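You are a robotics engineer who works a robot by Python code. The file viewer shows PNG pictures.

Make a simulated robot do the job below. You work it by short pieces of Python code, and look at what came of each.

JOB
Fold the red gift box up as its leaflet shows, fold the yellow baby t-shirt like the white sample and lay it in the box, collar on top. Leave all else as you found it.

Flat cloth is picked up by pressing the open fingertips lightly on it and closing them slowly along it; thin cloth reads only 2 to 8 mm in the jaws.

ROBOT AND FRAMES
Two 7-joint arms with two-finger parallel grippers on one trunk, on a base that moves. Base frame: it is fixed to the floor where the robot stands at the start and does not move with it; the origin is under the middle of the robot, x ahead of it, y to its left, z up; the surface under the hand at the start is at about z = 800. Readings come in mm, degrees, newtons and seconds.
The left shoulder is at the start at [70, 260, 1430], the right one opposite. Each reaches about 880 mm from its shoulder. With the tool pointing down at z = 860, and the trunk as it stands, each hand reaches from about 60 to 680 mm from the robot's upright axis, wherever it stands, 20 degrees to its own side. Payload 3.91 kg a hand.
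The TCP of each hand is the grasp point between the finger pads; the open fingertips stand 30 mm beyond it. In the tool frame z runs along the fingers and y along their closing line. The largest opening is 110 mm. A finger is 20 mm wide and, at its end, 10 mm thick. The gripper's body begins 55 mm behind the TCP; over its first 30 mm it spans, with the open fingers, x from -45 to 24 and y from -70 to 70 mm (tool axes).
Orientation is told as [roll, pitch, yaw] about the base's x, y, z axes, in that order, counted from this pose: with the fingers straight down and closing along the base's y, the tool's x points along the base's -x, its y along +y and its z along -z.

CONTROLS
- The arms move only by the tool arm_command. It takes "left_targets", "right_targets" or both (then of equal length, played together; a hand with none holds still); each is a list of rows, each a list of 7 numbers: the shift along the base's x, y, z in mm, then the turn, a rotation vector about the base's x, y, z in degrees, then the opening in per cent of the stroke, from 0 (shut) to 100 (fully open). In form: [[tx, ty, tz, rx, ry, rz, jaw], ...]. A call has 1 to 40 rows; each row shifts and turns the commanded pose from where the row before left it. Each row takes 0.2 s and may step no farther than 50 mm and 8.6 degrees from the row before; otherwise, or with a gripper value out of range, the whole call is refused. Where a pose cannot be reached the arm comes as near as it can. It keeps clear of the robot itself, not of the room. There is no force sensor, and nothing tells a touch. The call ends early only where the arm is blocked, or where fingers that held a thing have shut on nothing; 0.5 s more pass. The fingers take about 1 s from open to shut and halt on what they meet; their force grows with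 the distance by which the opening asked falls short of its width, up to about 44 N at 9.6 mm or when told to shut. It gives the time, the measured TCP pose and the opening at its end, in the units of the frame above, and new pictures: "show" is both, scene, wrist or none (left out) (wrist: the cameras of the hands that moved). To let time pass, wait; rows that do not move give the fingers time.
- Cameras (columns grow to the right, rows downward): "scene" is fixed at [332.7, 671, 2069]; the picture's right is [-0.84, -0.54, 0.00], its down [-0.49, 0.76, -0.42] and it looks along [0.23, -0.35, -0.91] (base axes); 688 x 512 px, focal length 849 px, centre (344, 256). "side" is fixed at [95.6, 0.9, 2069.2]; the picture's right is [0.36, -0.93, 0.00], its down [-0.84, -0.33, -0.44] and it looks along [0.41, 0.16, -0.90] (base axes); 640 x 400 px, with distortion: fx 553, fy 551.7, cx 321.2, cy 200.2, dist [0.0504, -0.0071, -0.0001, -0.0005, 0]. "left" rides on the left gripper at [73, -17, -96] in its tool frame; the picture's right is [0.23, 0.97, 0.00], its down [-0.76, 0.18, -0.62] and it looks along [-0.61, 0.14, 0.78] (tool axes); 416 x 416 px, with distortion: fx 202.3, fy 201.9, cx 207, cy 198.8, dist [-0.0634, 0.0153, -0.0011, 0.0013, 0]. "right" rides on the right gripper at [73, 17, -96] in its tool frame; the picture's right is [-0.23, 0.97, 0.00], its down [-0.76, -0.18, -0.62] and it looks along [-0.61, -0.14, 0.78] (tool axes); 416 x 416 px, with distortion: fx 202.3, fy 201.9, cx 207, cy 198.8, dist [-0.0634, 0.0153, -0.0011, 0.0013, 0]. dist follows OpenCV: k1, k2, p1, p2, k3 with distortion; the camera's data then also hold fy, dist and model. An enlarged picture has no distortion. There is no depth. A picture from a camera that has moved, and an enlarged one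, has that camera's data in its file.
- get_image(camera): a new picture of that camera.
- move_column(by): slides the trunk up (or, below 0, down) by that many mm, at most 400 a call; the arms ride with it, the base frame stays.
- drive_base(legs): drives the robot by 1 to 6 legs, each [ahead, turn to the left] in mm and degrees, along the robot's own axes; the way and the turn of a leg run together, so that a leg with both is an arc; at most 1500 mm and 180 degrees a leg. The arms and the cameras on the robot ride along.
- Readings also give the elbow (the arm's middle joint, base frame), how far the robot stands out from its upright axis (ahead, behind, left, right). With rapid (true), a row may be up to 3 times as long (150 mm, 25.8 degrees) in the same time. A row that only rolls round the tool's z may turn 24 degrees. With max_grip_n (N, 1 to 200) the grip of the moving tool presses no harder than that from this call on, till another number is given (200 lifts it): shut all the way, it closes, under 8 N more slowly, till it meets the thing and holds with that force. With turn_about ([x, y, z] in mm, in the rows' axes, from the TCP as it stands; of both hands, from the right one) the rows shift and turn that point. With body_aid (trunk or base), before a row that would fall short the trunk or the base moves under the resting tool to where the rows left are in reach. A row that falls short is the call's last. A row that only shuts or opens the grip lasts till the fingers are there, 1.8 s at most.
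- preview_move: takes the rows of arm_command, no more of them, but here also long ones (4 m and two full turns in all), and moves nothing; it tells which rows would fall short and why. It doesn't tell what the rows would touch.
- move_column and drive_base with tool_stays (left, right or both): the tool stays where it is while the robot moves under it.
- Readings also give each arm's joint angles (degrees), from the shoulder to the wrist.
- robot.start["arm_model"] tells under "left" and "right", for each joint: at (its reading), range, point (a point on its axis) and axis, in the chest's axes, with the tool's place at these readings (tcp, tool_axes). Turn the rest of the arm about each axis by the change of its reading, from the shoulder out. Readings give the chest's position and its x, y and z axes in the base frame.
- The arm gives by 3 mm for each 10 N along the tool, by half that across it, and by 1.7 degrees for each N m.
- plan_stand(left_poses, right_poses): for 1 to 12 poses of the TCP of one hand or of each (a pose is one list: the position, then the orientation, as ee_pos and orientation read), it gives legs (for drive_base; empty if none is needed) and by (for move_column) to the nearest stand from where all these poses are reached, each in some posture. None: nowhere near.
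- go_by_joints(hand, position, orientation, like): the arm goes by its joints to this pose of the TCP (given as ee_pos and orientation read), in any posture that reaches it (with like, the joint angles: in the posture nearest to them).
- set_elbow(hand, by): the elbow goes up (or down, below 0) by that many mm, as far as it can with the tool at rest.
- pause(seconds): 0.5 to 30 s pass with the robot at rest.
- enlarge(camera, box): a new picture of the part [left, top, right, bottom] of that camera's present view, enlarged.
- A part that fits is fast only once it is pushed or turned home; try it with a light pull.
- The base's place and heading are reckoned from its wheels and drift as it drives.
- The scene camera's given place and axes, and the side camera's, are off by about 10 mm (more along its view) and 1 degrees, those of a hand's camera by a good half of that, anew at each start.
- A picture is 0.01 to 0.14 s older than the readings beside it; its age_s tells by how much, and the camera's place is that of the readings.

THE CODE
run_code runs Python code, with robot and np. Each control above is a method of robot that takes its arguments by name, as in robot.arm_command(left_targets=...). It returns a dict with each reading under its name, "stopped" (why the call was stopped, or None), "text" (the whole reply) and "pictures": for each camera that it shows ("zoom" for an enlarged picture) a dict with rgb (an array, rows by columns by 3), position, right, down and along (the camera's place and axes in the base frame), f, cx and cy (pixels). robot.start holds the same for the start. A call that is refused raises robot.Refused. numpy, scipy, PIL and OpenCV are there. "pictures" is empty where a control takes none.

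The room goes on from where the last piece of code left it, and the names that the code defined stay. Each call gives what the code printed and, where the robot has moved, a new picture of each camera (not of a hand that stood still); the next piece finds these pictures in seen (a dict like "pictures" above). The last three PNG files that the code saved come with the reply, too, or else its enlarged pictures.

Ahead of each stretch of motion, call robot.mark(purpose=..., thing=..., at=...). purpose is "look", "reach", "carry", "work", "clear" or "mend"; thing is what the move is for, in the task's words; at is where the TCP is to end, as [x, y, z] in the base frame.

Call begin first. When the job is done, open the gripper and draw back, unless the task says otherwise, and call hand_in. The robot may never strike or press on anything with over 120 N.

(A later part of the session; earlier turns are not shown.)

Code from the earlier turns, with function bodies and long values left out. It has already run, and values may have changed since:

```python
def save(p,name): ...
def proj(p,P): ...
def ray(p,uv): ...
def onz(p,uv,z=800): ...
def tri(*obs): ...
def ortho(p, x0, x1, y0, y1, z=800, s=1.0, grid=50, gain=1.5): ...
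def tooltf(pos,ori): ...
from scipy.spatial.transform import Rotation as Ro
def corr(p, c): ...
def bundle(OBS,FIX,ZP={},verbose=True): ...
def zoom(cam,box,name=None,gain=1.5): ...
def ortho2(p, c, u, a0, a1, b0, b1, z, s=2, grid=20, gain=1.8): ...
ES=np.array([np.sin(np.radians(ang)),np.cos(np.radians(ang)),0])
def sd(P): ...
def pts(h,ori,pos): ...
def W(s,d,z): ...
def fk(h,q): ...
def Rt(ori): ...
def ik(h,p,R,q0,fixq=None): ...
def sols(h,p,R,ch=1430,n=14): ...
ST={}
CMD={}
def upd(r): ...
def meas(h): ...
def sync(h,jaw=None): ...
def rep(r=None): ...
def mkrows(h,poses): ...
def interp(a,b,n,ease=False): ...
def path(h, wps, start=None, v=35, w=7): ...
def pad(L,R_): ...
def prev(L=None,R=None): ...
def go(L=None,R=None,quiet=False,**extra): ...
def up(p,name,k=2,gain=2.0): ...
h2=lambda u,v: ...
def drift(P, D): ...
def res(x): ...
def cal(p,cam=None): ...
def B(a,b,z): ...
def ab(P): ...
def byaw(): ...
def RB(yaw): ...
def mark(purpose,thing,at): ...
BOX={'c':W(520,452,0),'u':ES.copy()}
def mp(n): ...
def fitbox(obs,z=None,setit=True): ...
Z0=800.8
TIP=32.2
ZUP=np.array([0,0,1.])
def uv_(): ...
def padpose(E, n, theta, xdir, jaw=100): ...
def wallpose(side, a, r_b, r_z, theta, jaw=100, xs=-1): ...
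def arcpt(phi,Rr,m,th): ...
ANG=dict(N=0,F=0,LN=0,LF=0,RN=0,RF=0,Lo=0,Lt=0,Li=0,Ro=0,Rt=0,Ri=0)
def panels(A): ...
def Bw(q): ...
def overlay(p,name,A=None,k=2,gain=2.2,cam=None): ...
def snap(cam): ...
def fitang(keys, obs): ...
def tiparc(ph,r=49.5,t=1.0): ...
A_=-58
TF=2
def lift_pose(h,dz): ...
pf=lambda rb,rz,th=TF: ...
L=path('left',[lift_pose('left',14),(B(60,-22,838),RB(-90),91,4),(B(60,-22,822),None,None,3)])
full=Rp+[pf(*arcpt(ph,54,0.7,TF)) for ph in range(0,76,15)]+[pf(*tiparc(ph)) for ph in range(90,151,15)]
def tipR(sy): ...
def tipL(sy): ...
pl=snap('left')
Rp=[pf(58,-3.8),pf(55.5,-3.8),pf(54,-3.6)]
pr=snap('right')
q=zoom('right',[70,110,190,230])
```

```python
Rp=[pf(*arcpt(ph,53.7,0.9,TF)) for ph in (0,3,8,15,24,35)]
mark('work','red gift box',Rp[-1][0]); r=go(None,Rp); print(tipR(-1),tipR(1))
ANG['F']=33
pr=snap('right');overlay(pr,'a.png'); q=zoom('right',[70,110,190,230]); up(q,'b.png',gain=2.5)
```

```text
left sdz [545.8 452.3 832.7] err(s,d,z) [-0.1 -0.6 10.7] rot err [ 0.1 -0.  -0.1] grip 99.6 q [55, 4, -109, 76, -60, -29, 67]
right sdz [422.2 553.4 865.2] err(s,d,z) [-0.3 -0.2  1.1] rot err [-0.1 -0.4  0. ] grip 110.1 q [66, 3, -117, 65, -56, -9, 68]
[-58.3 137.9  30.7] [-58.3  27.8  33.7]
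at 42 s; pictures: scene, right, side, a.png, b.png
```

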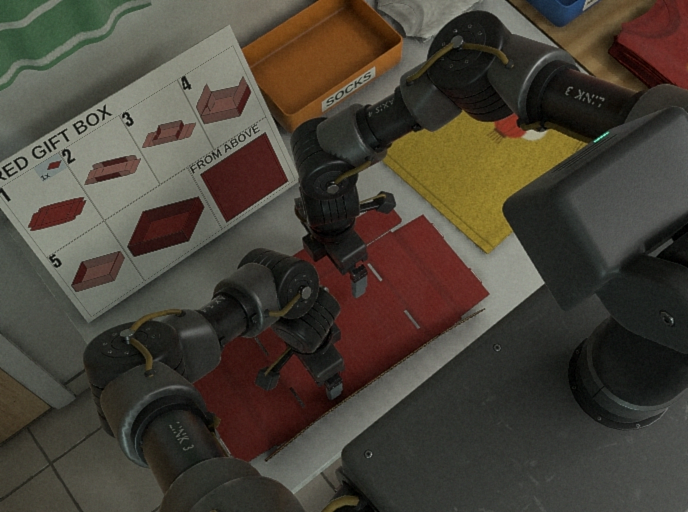

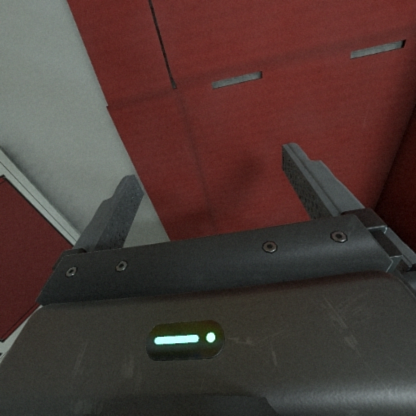

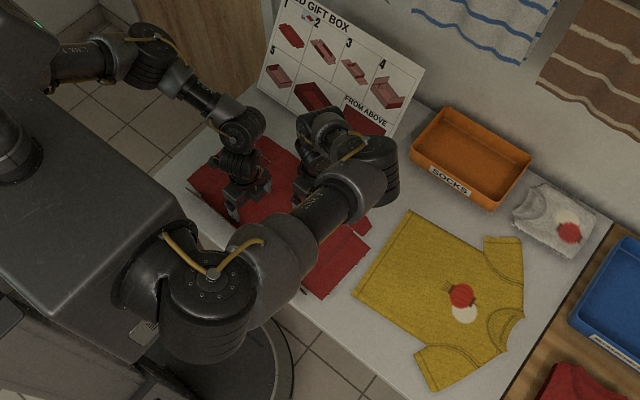

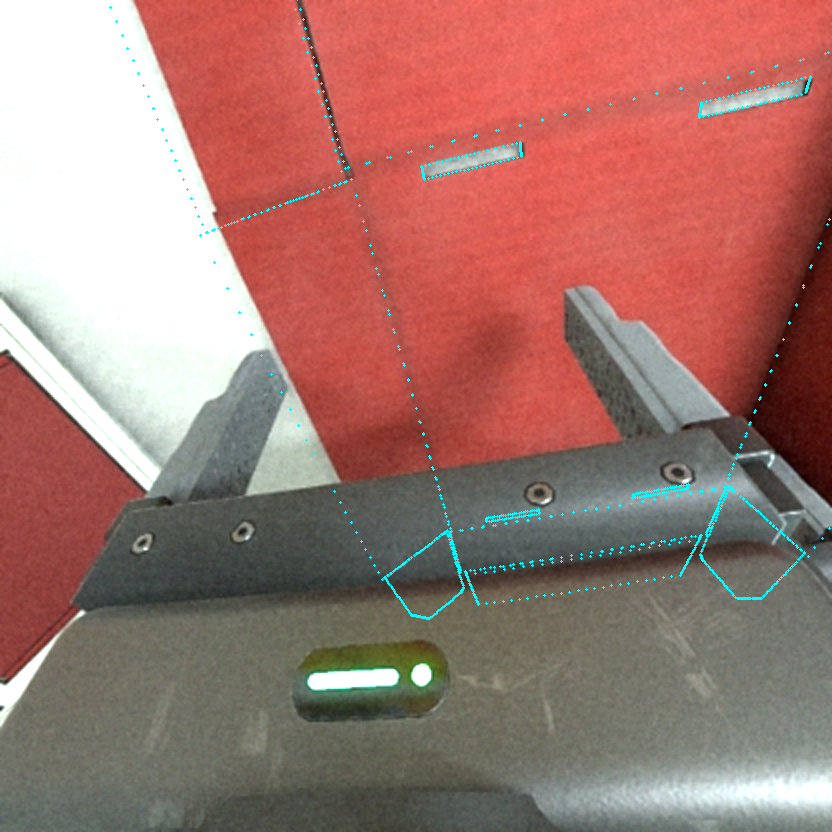

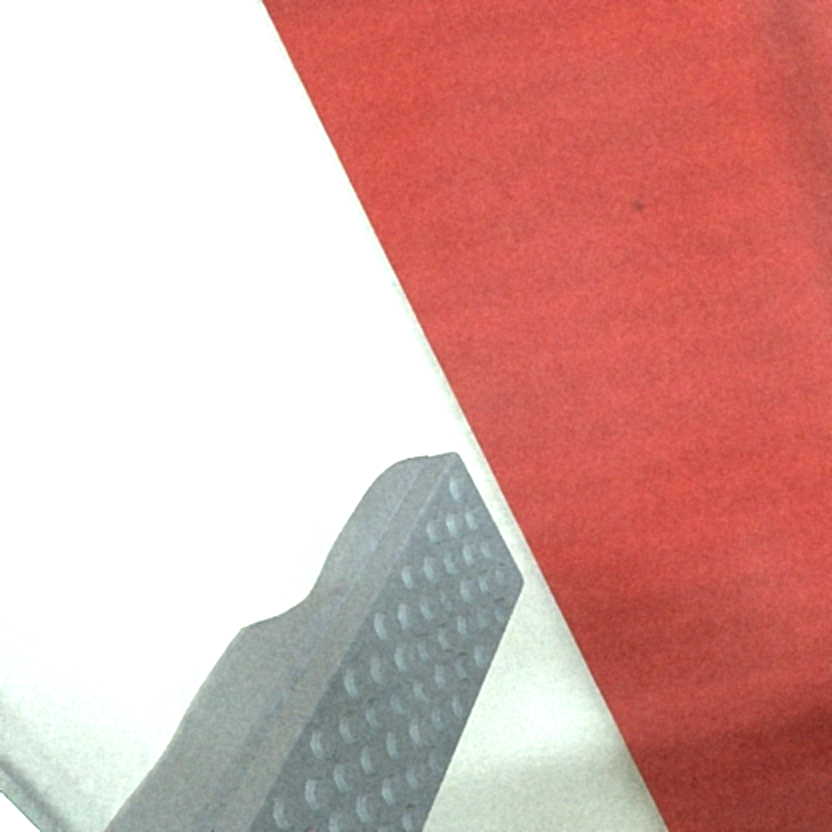

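```python
ANG['F']=0
fitbox([(pr,'RFslot',h2(472,161)),(pr,'RNslot',h2(755,97)),(pr,'RFnotch',h2(347,178)),(pl,'LNslot',(186.5,92)),(pl,'LFslot',(333,131.5))],z=Z0)
fitang(['F'],[(pr,'F',2,h2(213,213))])
def pinchpose(a,phi,r_tip=9,jaw=0,xs=1,side=-1,dz=0,pitch=0):
    # hand astride a side wall standing at phi; tips r_tip from the crease
    u,v=uv_(); p=np.radians(phi); w=side*v*np.cos(p)+ZUP*np.sin(p); nout=side*v*np.sin(p)-ZUP*np.cos(p)
    o=B(a,side*93.8,Z0-0.7+dz); z=-w; x=xs*u
    return [o+w*(r_tip+TIP)+nout*0.3,np.stack([x,np.cross(z,x),z],1),jaw]
AP=50
L=path('left',[(CMD['left'][0]+[0,0,45],None,None,2),(B(56,-35,900),None,80,1),(*pinchpose(AP,78,72,45),3),(*pinchpose(AP,78,9,40),3)])
A_=-14
Rp=path('right',[(*pf(80,35,8),4)])
prev(L,Rp); print([ab(p[0]).tolist() for p in L])
```

```text
box s,d,rot,z [484.38 472.37  -2.81 802.5 ] res [-0.1 -0.4 -0.5 -0.1 -0.1 -0.8  0.1 -0.4 -0.2 -0.9]
{'F': np.float64(-3.0)} [0.5 0.9]
preview: every row is in reach
[[60.5, -22.4, 844.5], [60.5, -22.4, 867.0], [56.0, -35.0, 900.0], [54.0, -61.9, 900.7], [52.0, -88.8, 901.3], [50.0, -115.8, 902.0], [50.0, -111.4, 881.4], [50.0, -107.0, 860.9], [50.0, -102.7, 840.3]]
at 42 s; pictures: scene, side
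```

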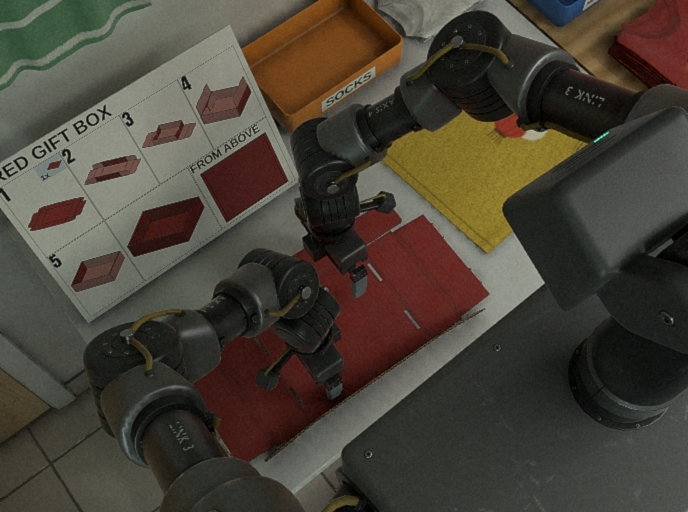

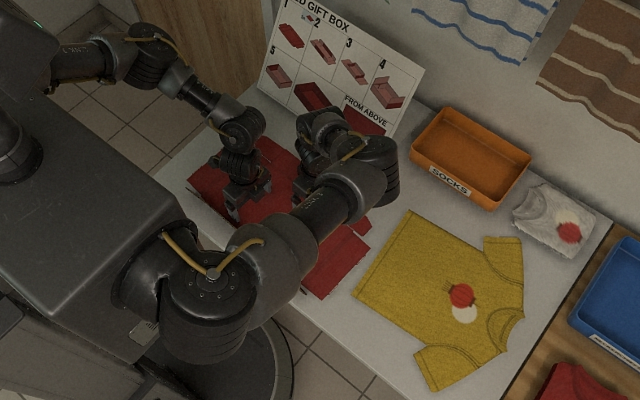

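```python
L=path('left',[(CMD['left'][0]+[0,0,45],None,None,2),(B(56,-35,902),None,75,1),(*pinchpose(AP,78,74,45),3),(*pinchpose(AP,78,12,35),3),(None,None,0,1)])
mark('reach','red gift box',L[-1][0]); r=go(L,None,max_grip_n=35)
pl=snap('left');overlay(pl,'a.png');pr=snap('right');overlay(pr,'b.png')
```

```text
left sdz [539.6 371.8 843.3] err(s,d,z) [0.2 0.1 0. ] rot err [ 0.2 -0.2  0.1] grip 2.4 q [57, -1, -125, 95, -60, -48, 95]
right sdz [422.2 555.2 864.4] err(s,d,z) [-0.2  1.6  0.3] rot err [-0.1 -0.2  0. ] grip 110.1 q [66, 3, -117, 65, -56, -9, 68]
at 45 s; pictures: scene, left, side, a.png, b.png
```

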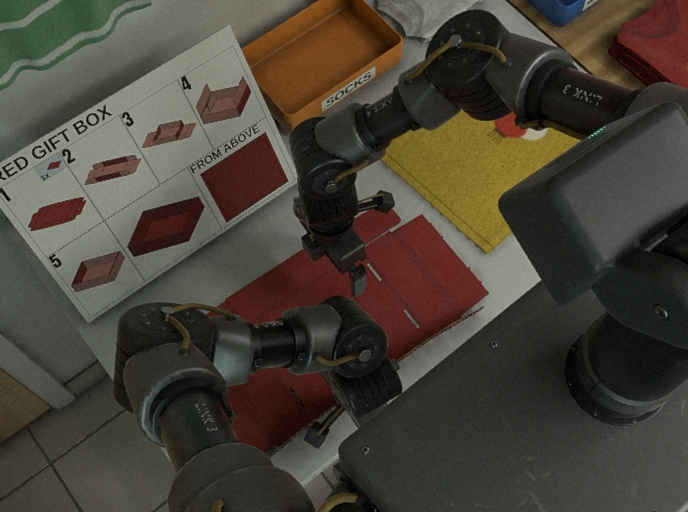

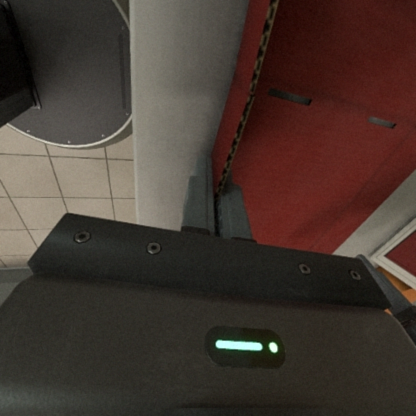

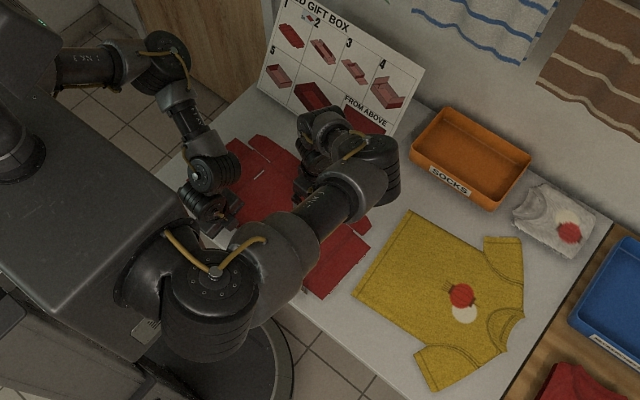

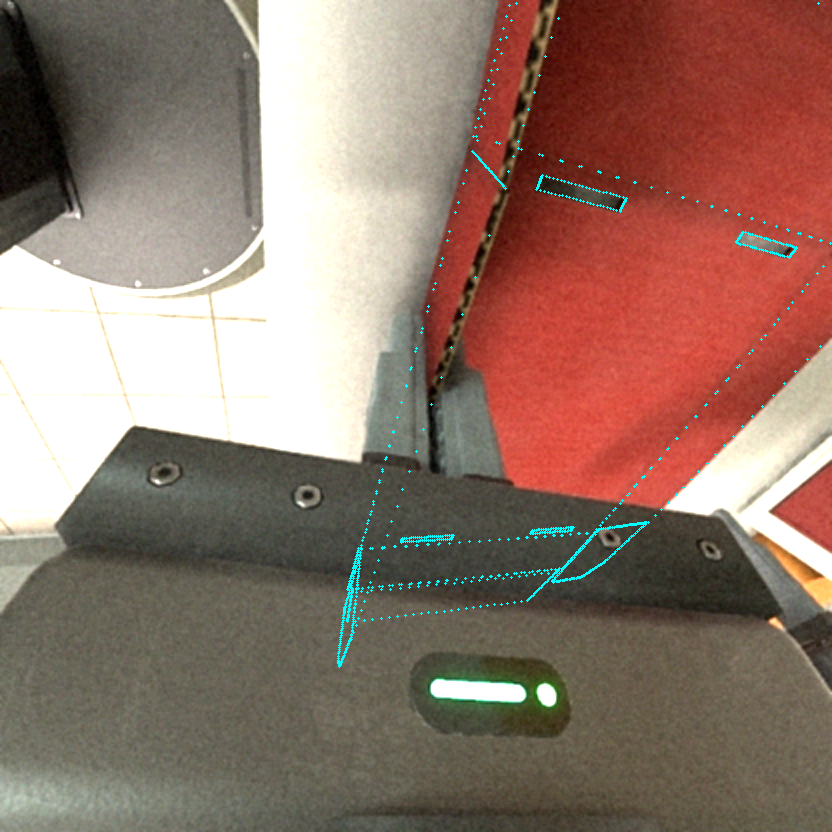

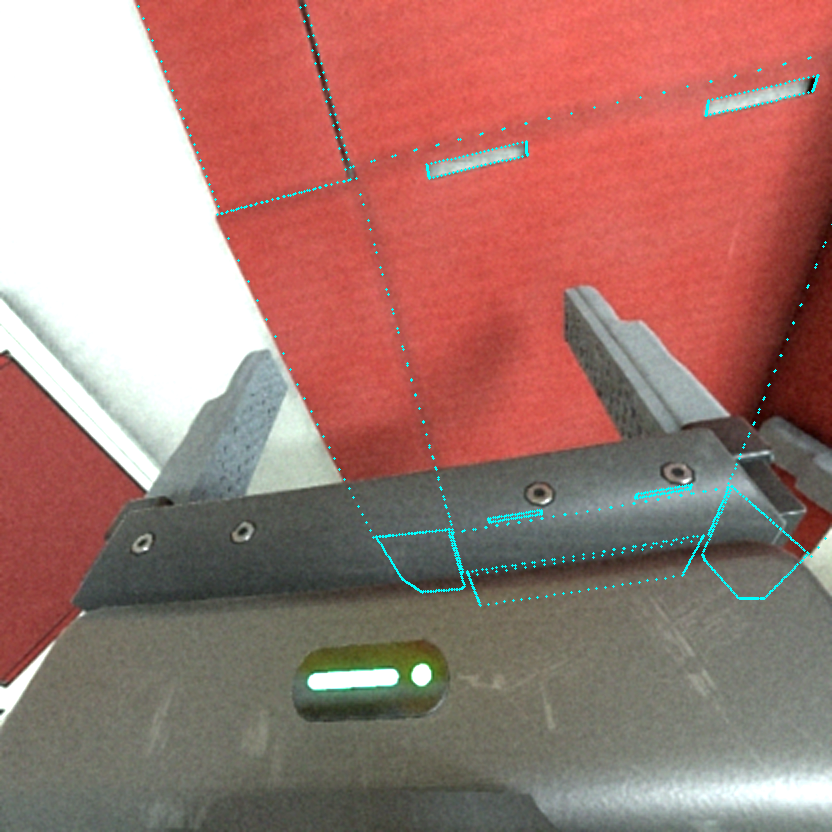

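```python
BOX0=dict(BOX)
BOX.update(c=W(486,460,0),u=ES.copy())
pp=lambda phi,dz=0,a=None,pitch=0: pinchpose(AP,phi,12,0,dz=dz)
L=path('left',[(*pp(72,1.5),2),(*pp(64,0.5),3)])
Rp=path('right',[(*pf(67,30,9),5)])
fullR=Rp+[pf(64,2,9)]+[pf(*arcpt(ph,54,10,3),3) for ph in (20,40,60)]
fullL=L+[pp(64),pp(80),pp(100),pp(100)]
prev(fullL,fullR)
```

```text
preview: every row is in reach
at 45 s; pictures: scene, side
```

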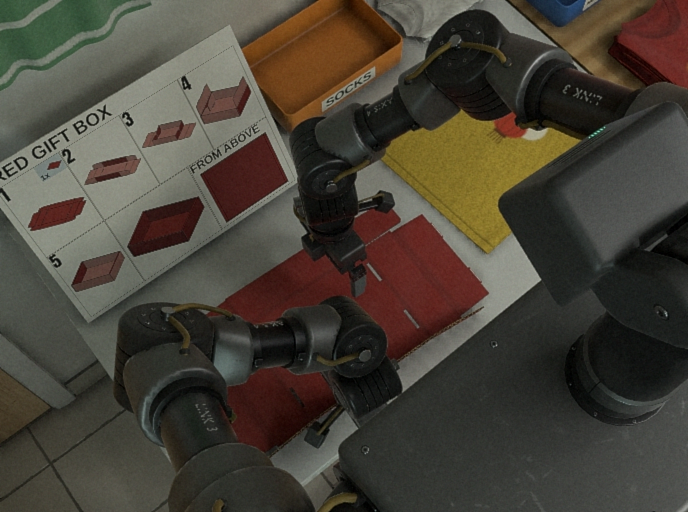

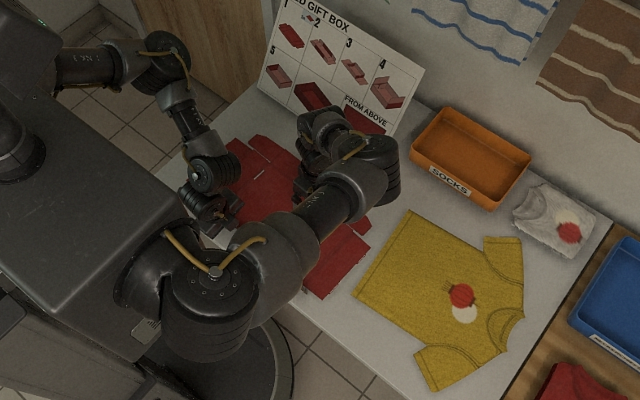

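```python
mark('work','red gift box',L[-1][0]); r=go(L,Rp)
ANG['N']=64;ANG['F']=0
pl=snap('left');overlay(pl,'a.png');pr=snap('right');overlay(pr,'b.png');Zs=zoom('scene',[180,200,520,490]); overlay(Zs,'c.png',k=1.5);
```

```text
left sdz [536.7 346.6 840. ] err(s,d,z) [ 0.7  0.1 -0.2] rot err [ 0.  -0.2  0.2] grip 2.1 q [48, -6, -127, 94, -77, -69, 116]
right sdz [471.5 571.2 871.3] err(s,d,z) [-0.5 -0.3  0.1] rot err [0.  0.1 0.2] grip 110.1 q [66, -10, -119, 42, -61, 9, 58]
at 48 s; pictures: scene, right, left, side, a.png, b.png, c.png
```

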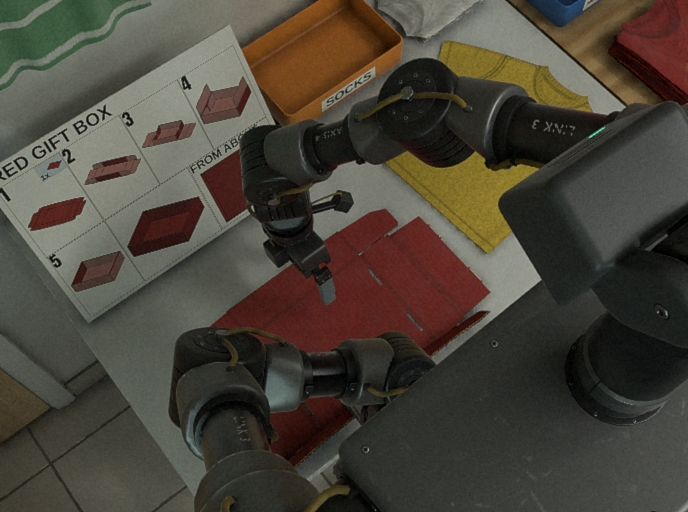

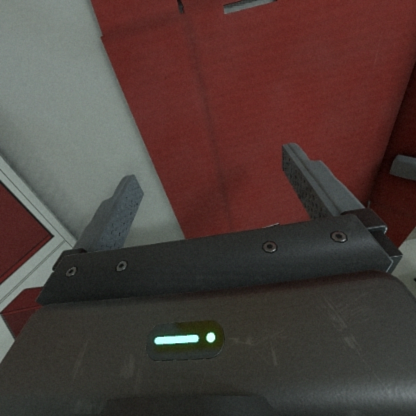

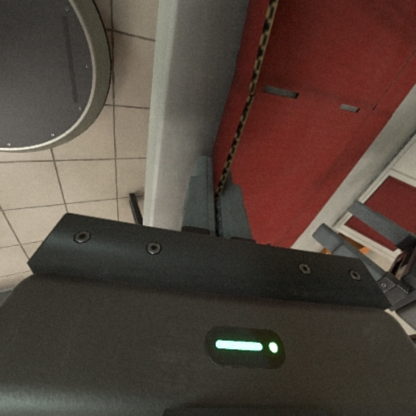

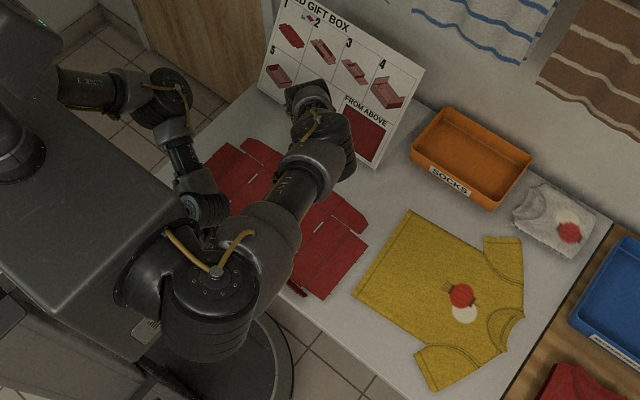

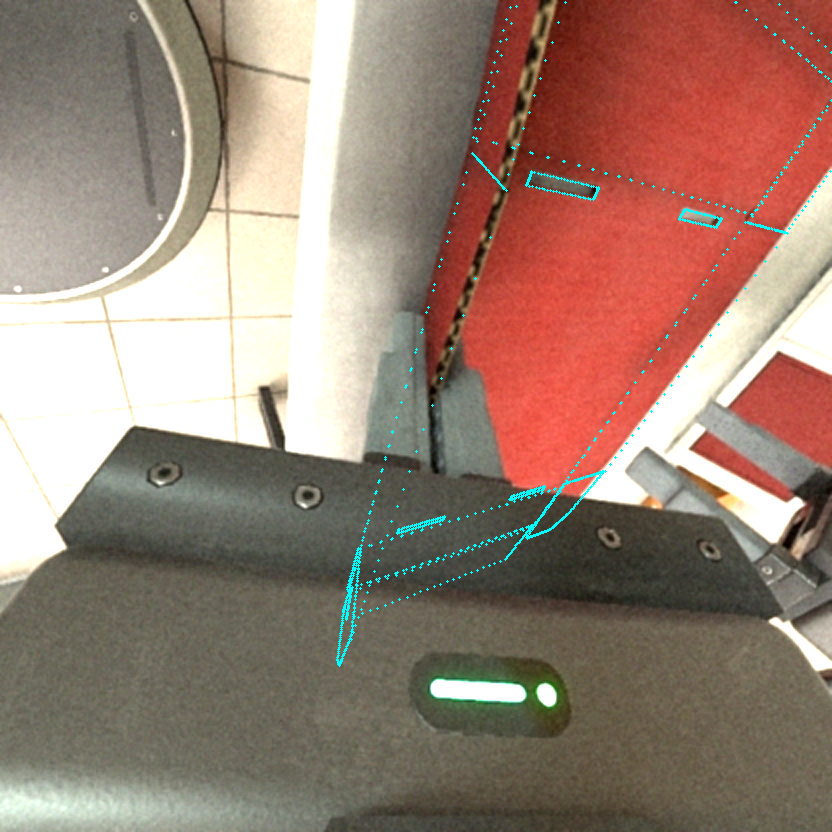

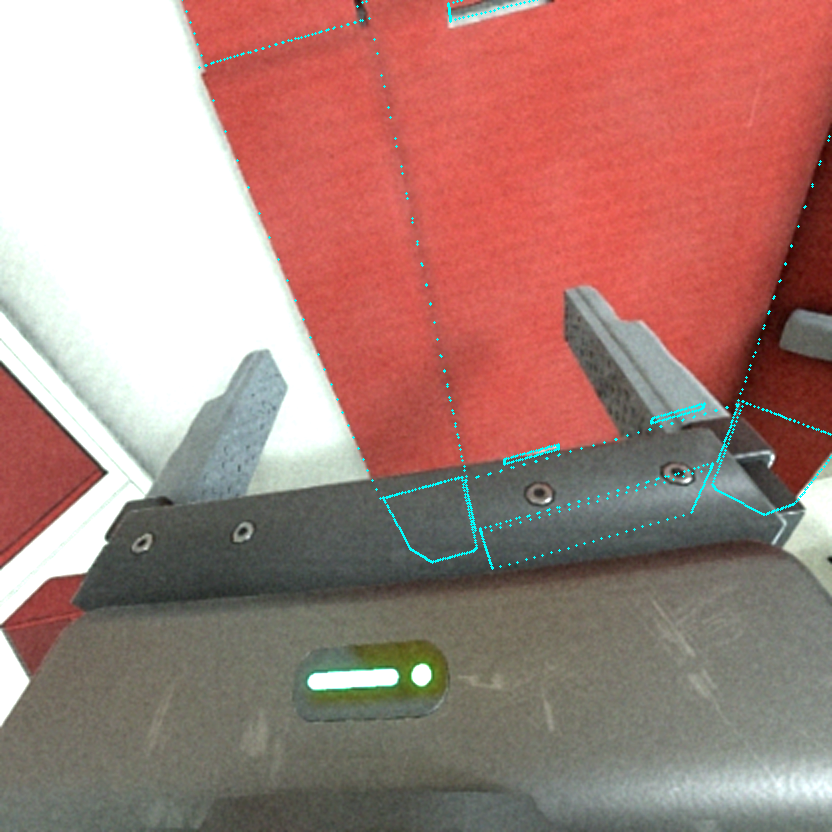

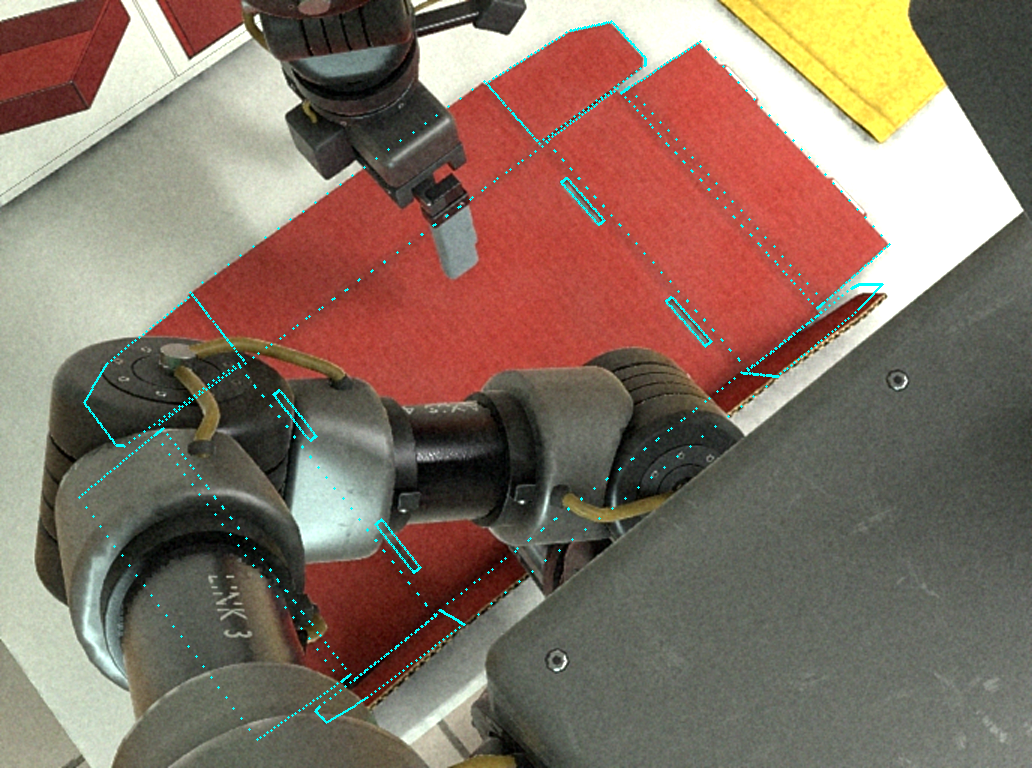

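```python
def pitched(pose,al,a0=190):
    u,v=uv_(); o=B(a0,0,Z0-2); 
    R=Ro.from_rotvec(v*np.radians(al)).as_matrix()
    if (R@(-u))[2]*al<0: R=R.T   # positive al lifts the right end
    return [o+R@(pose[0]-o),R@pose[1],pose[2]]
L=path('left',[(*pitched(pp(72),5.0),3)])
if prev(L):
    mark('work','red gift box',L[-1][0]); r=go(L,None)
pl=snap('left');pr=snap('right');overlay(pr,'b.png');Zs=zoom('scene',[180,200,520,490]); overlay(Zs,'c.png',k=1.5); Ys=zoom('side',[200,120,400,310]); overlay(Ys,'a.png',k=1.5)
```

```text
preview: every row is in reach
left sdz [541.  352.1 854.4] err(s,d,z) [ 0.7 -0.2  0.3] rot err [-0.1 -0.2 -0. ] grip 2.1 q [54, 1, -126, 102, -60, -61, 101]
right sdz [471.5 571.2 872. ] err(s,d,z) [-0.5 -0.3  0.8] rot err [ 0.  -0.   0.2] grip 110.1 q [66, -10, -119, 42, -61, 9, 58]
at 49 s; pictures: scene, left, side, b.png, c.png, a.png
```

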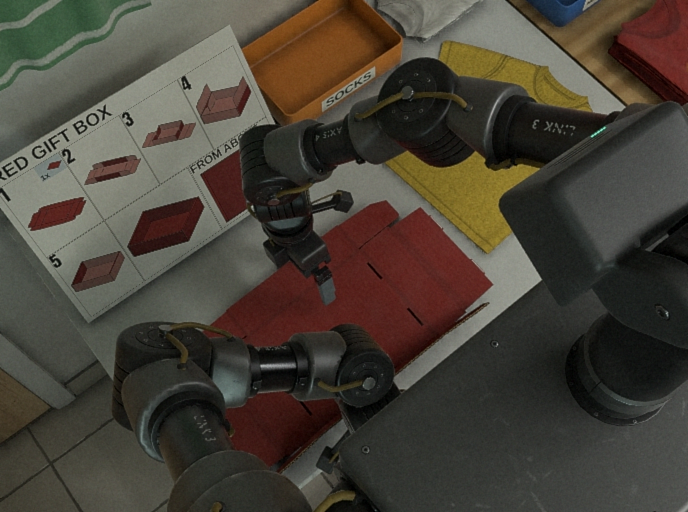

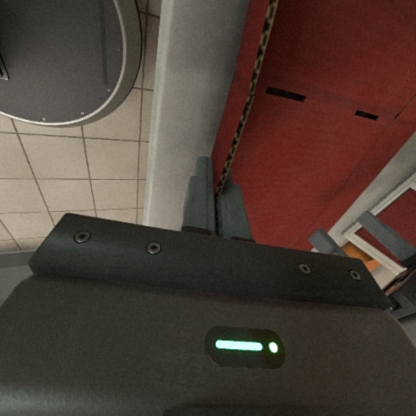

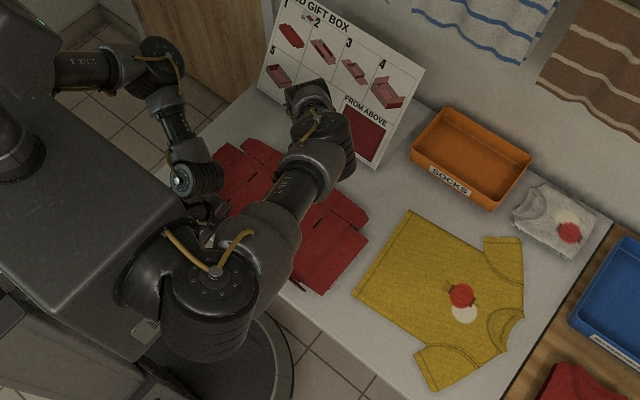

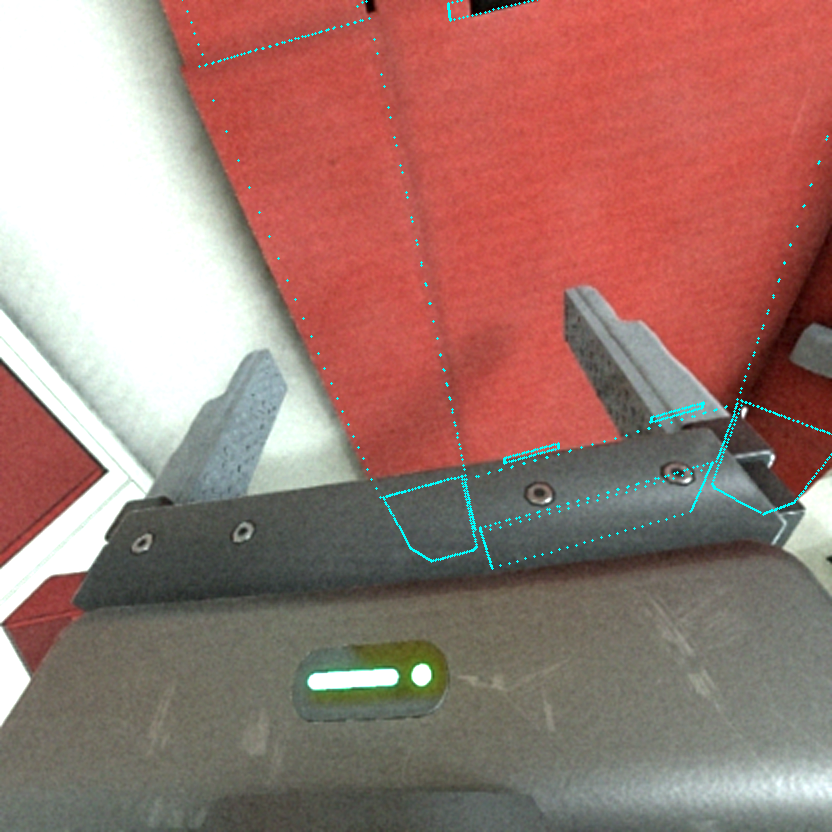

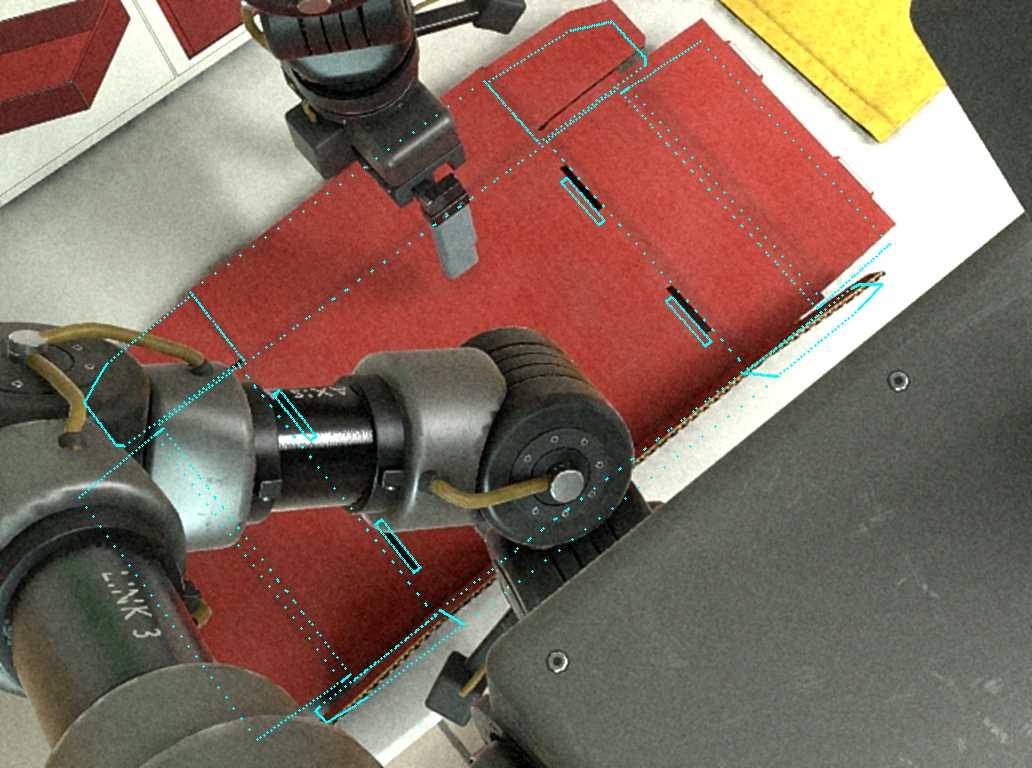

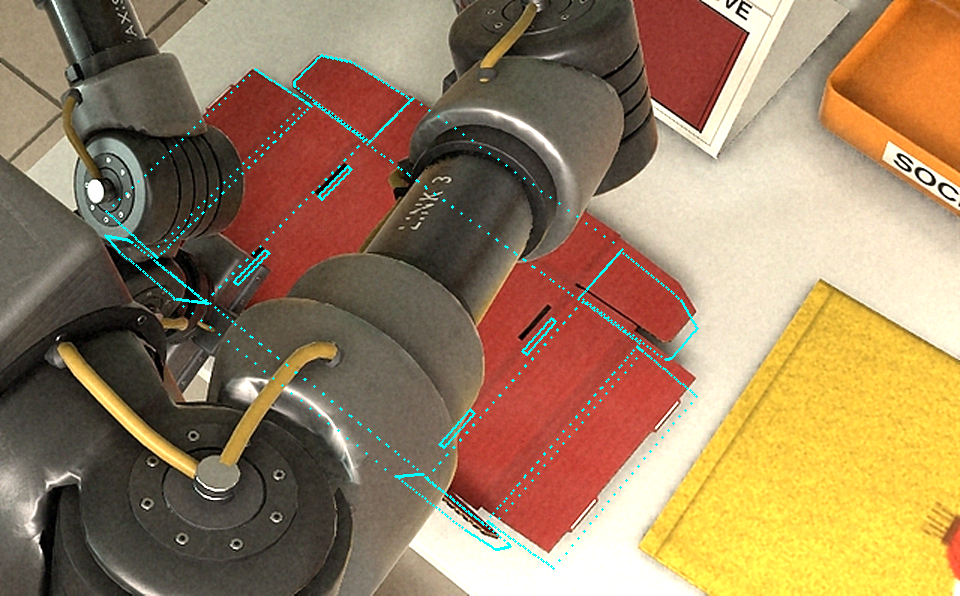

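```python
h15=lambda u,v:(u/1.5-.17,v/1.5-.17)
def T(*obs):
    P,e=tri(*[(cal(p),np.array(uv)) for p,uv in obs]); print(ab(P)-[0,0,Z0],e); return ab(P)-[0,0,Z0]
a1=T((pr,h2(181,72)),(Zs,h15(483,68)),(Ys,h15(618,234)))
a2=T((Zs,h15(187,292)),(Ys,h15(409,95)))
T((Zs,h15(612,2)),(Ys,h15(696,308)))
T((Zs,h15(702,19)),(Ys,h15(694,378)));T((Zs,h15(895,224)),(Ys,h15(551,552)))
```

```text
[-109.2  149.    26.5] [array([ 2.3, -1.4]), array([-1.2, -0.6]), array([ 0.3, -0.1])]
[114.3 149.8   4.8] [array([0.2, 0.3]), array([ 0.2, -0.2])]
[-197.6  131.7   34.7] [array([-0.8, -1.1]), array([-0.6,  0.9])]
[-231.8   85.3   37.3] [array([0.3, 0.4]), array([ 0.2, -0.3])]
[-232.9  -87.7   35. ] [array([-0.2, -0.2]), array([-0.1,  0.2])]
at 49 s; pictures: none, as the robot has not moved
```

```python
Rp=path('right',[(*pf(62,5,9),2),(*pf(52.5,5,9),2)])
L=[CMD['left']]*4
for al,pn,ph,th in ((3.5,79,17,9),(1.8,86,19,8),(0,93,23,7),(0,100,30,5),(0,103,40,3)):
    L.append(pitched(pp(pn,-0.5),al)); Rp.append(pf(*arcpt(ph,54.3,11,th),th))
print([(ab(p[0]+p[1]@[0,-55,TIP])-[0,0,Z0]).round(0).tolist() for p in Rp])
if prev(L,Rp):
    mark('work','red gift box',Rp[-1][0]); r=go(L,Rp)
ANG.update(N=103,F=40);print(tipR(-1),tipR(1))
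pl=snap('left');pr=snap('right');overlay(pr,'b.png');overlay(pl,'a.png');Zs=zoom('scene',[180,200,520,490]); overlay(Zs,'c.png',k=1.5);
```

```text
[[-14.0, 158.0, 18.0], [-14.0, 156.0, 5.0], [-14.0, 151.0, 5.0], [-14.0, 146.0, 5.0], [-14.0, 144.0, 4.0], [-14.0, 144.0, 6.0], [-14.0, 142.0, 10.0], [-14.0, 140.0, 16.0], [-14.0, 135.0, 23.0]]
preview: every row is in reach
left sdz [537.6 370.3 843.3] err(s,d,z) [ 1.6 -5.5  0.6] rot err [ 0.6  1.1 -0.8] grip 2.1 q [58, 1, -118, 83, -60, -14, 82]
right sdz [469.9 546.9 861.3] err(s,d,z) [-2.1  5.3  2.2] rot err [-0.6 -1.1 -0.3] grip 110.1 q [65, -4, -116, 59, -58, -8, 67]
[-16.5 140.9  26.6] [-15.8  30.9  30. ]
at 51 s; pictures: scene, right, left, side, b.png, a.png, c.png
```

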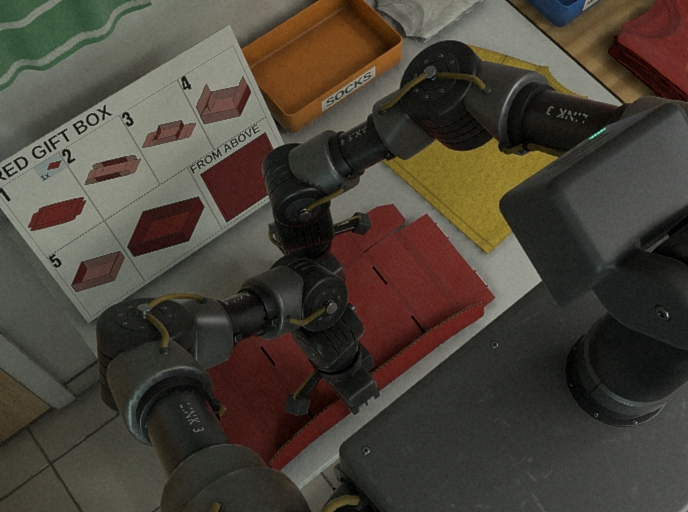

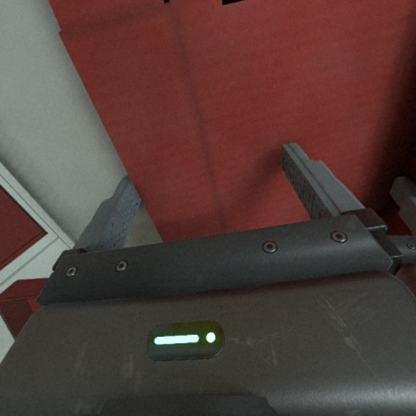

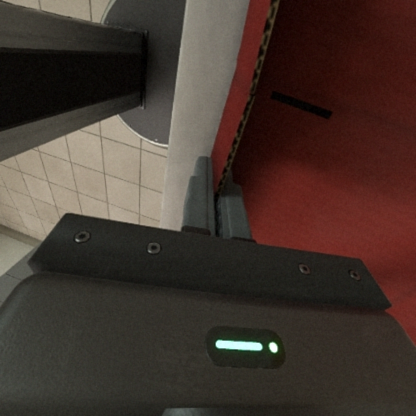

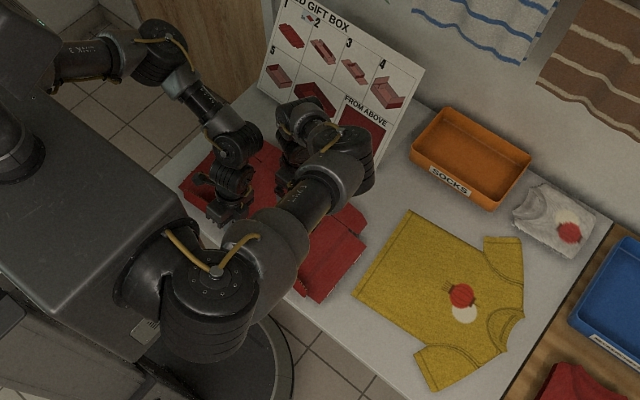

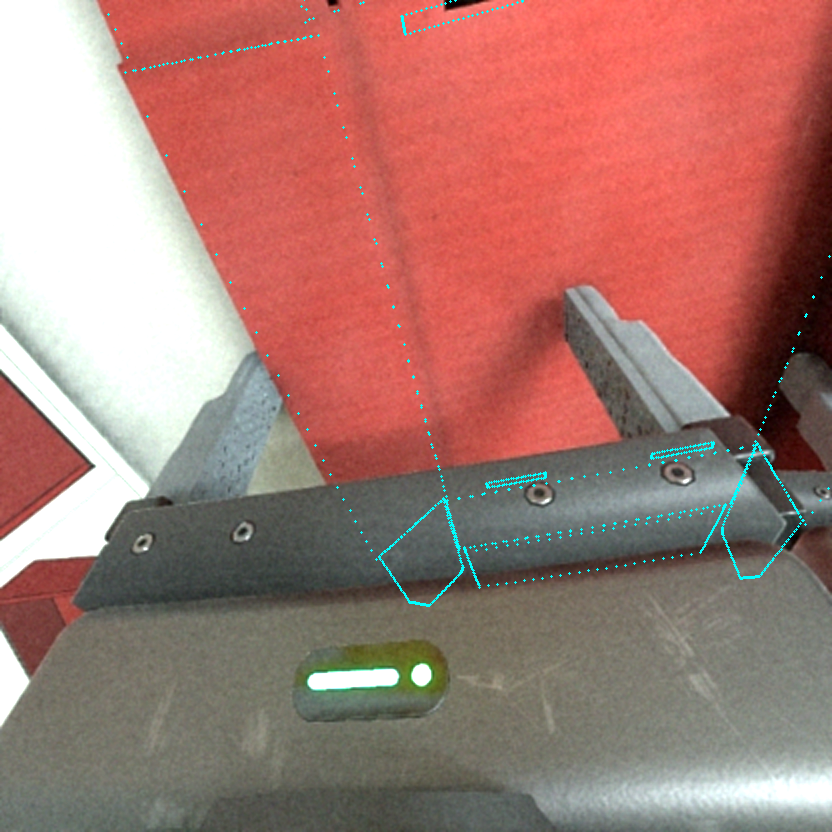

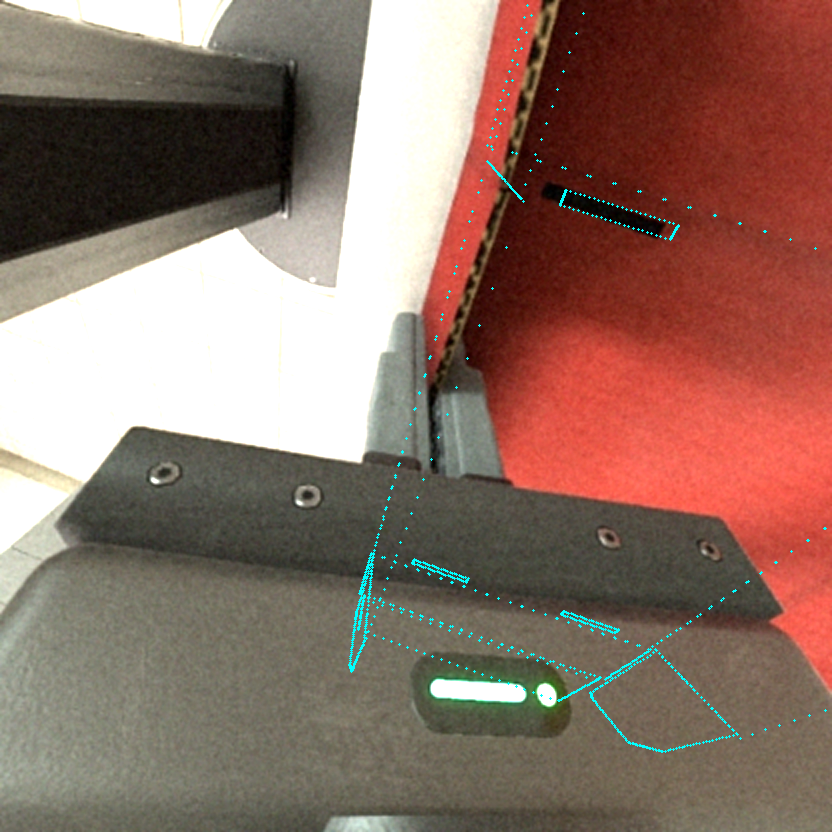

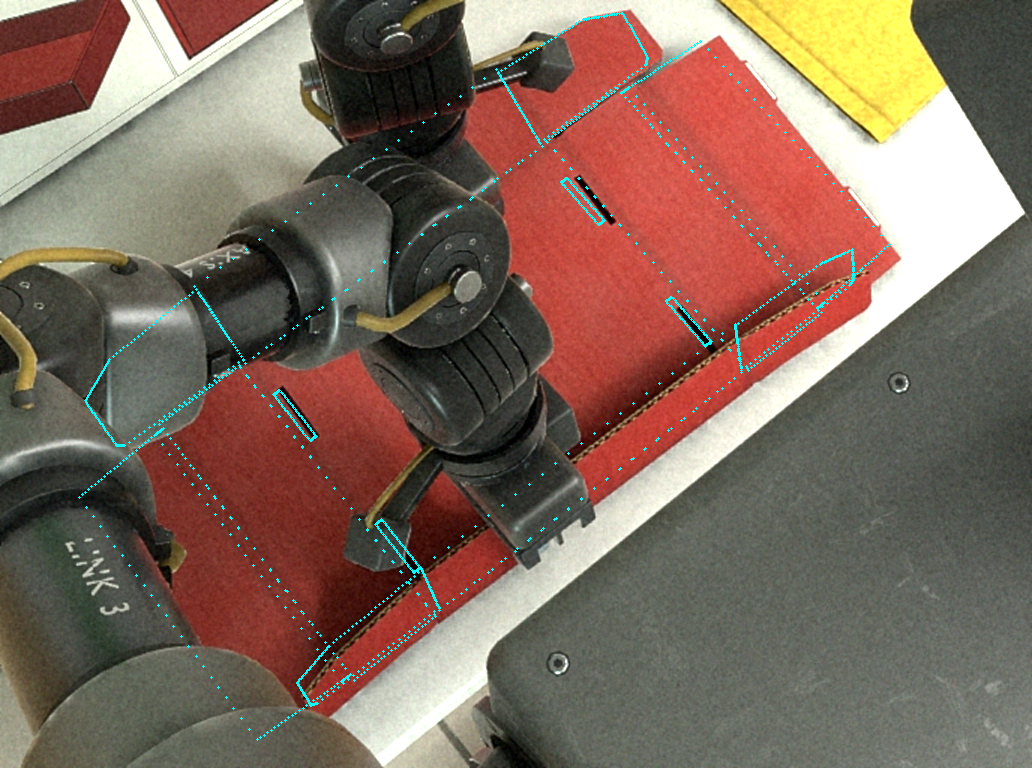

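```python
Rp=[pf(*arcpt(40,54.3,11,th),th) for th in (-1,-4,-7,-10)]
print([(ab(p[0]+p[1]@[0,55,TIP])-[0,0,Z0]).round(0).tolist() for p in Rp])
if prev(None,Rp):
    mark('work','red gift box',Rp[-1][0]); r=go(None,Rp)
print(tipR(-1),tipR(1))
pl=snap('left');pr=snap('right');overlay(pr,'b.png');Zs=zoom('scene',[180,200,520,490]); overlay(Zs,'c.png',k=1.5);
```

```text
[[-14.0, 26.0, 21.0], [-14.0, 26.0, 16.0], [-14.0, 28.0, 10.0], [-14.0, 29.0, 4.0]]
preview: every row is in reach
left sdz [537.9 370.7 843.3] err(s,d,z) [ 1.9 -5.2  0.6] rot err [ 0.5  1.1 -0.8] grip 2.1 q [58, 1, -118, 83, -60, -14, 82]
right sdz [470.7 541.6 849.2] err(s,d,z) [-1.3  4.1  2.9] rot err [-0.2 -0.2 -0.3] grip 110.1 q [63, -2, -118, 68, -52, -25, 72]
[-15.7 141.5  26.5] [-15.1  33.1   7. ]
at 53 s; pictures: scene, right, left, side, b.png, c.png
```

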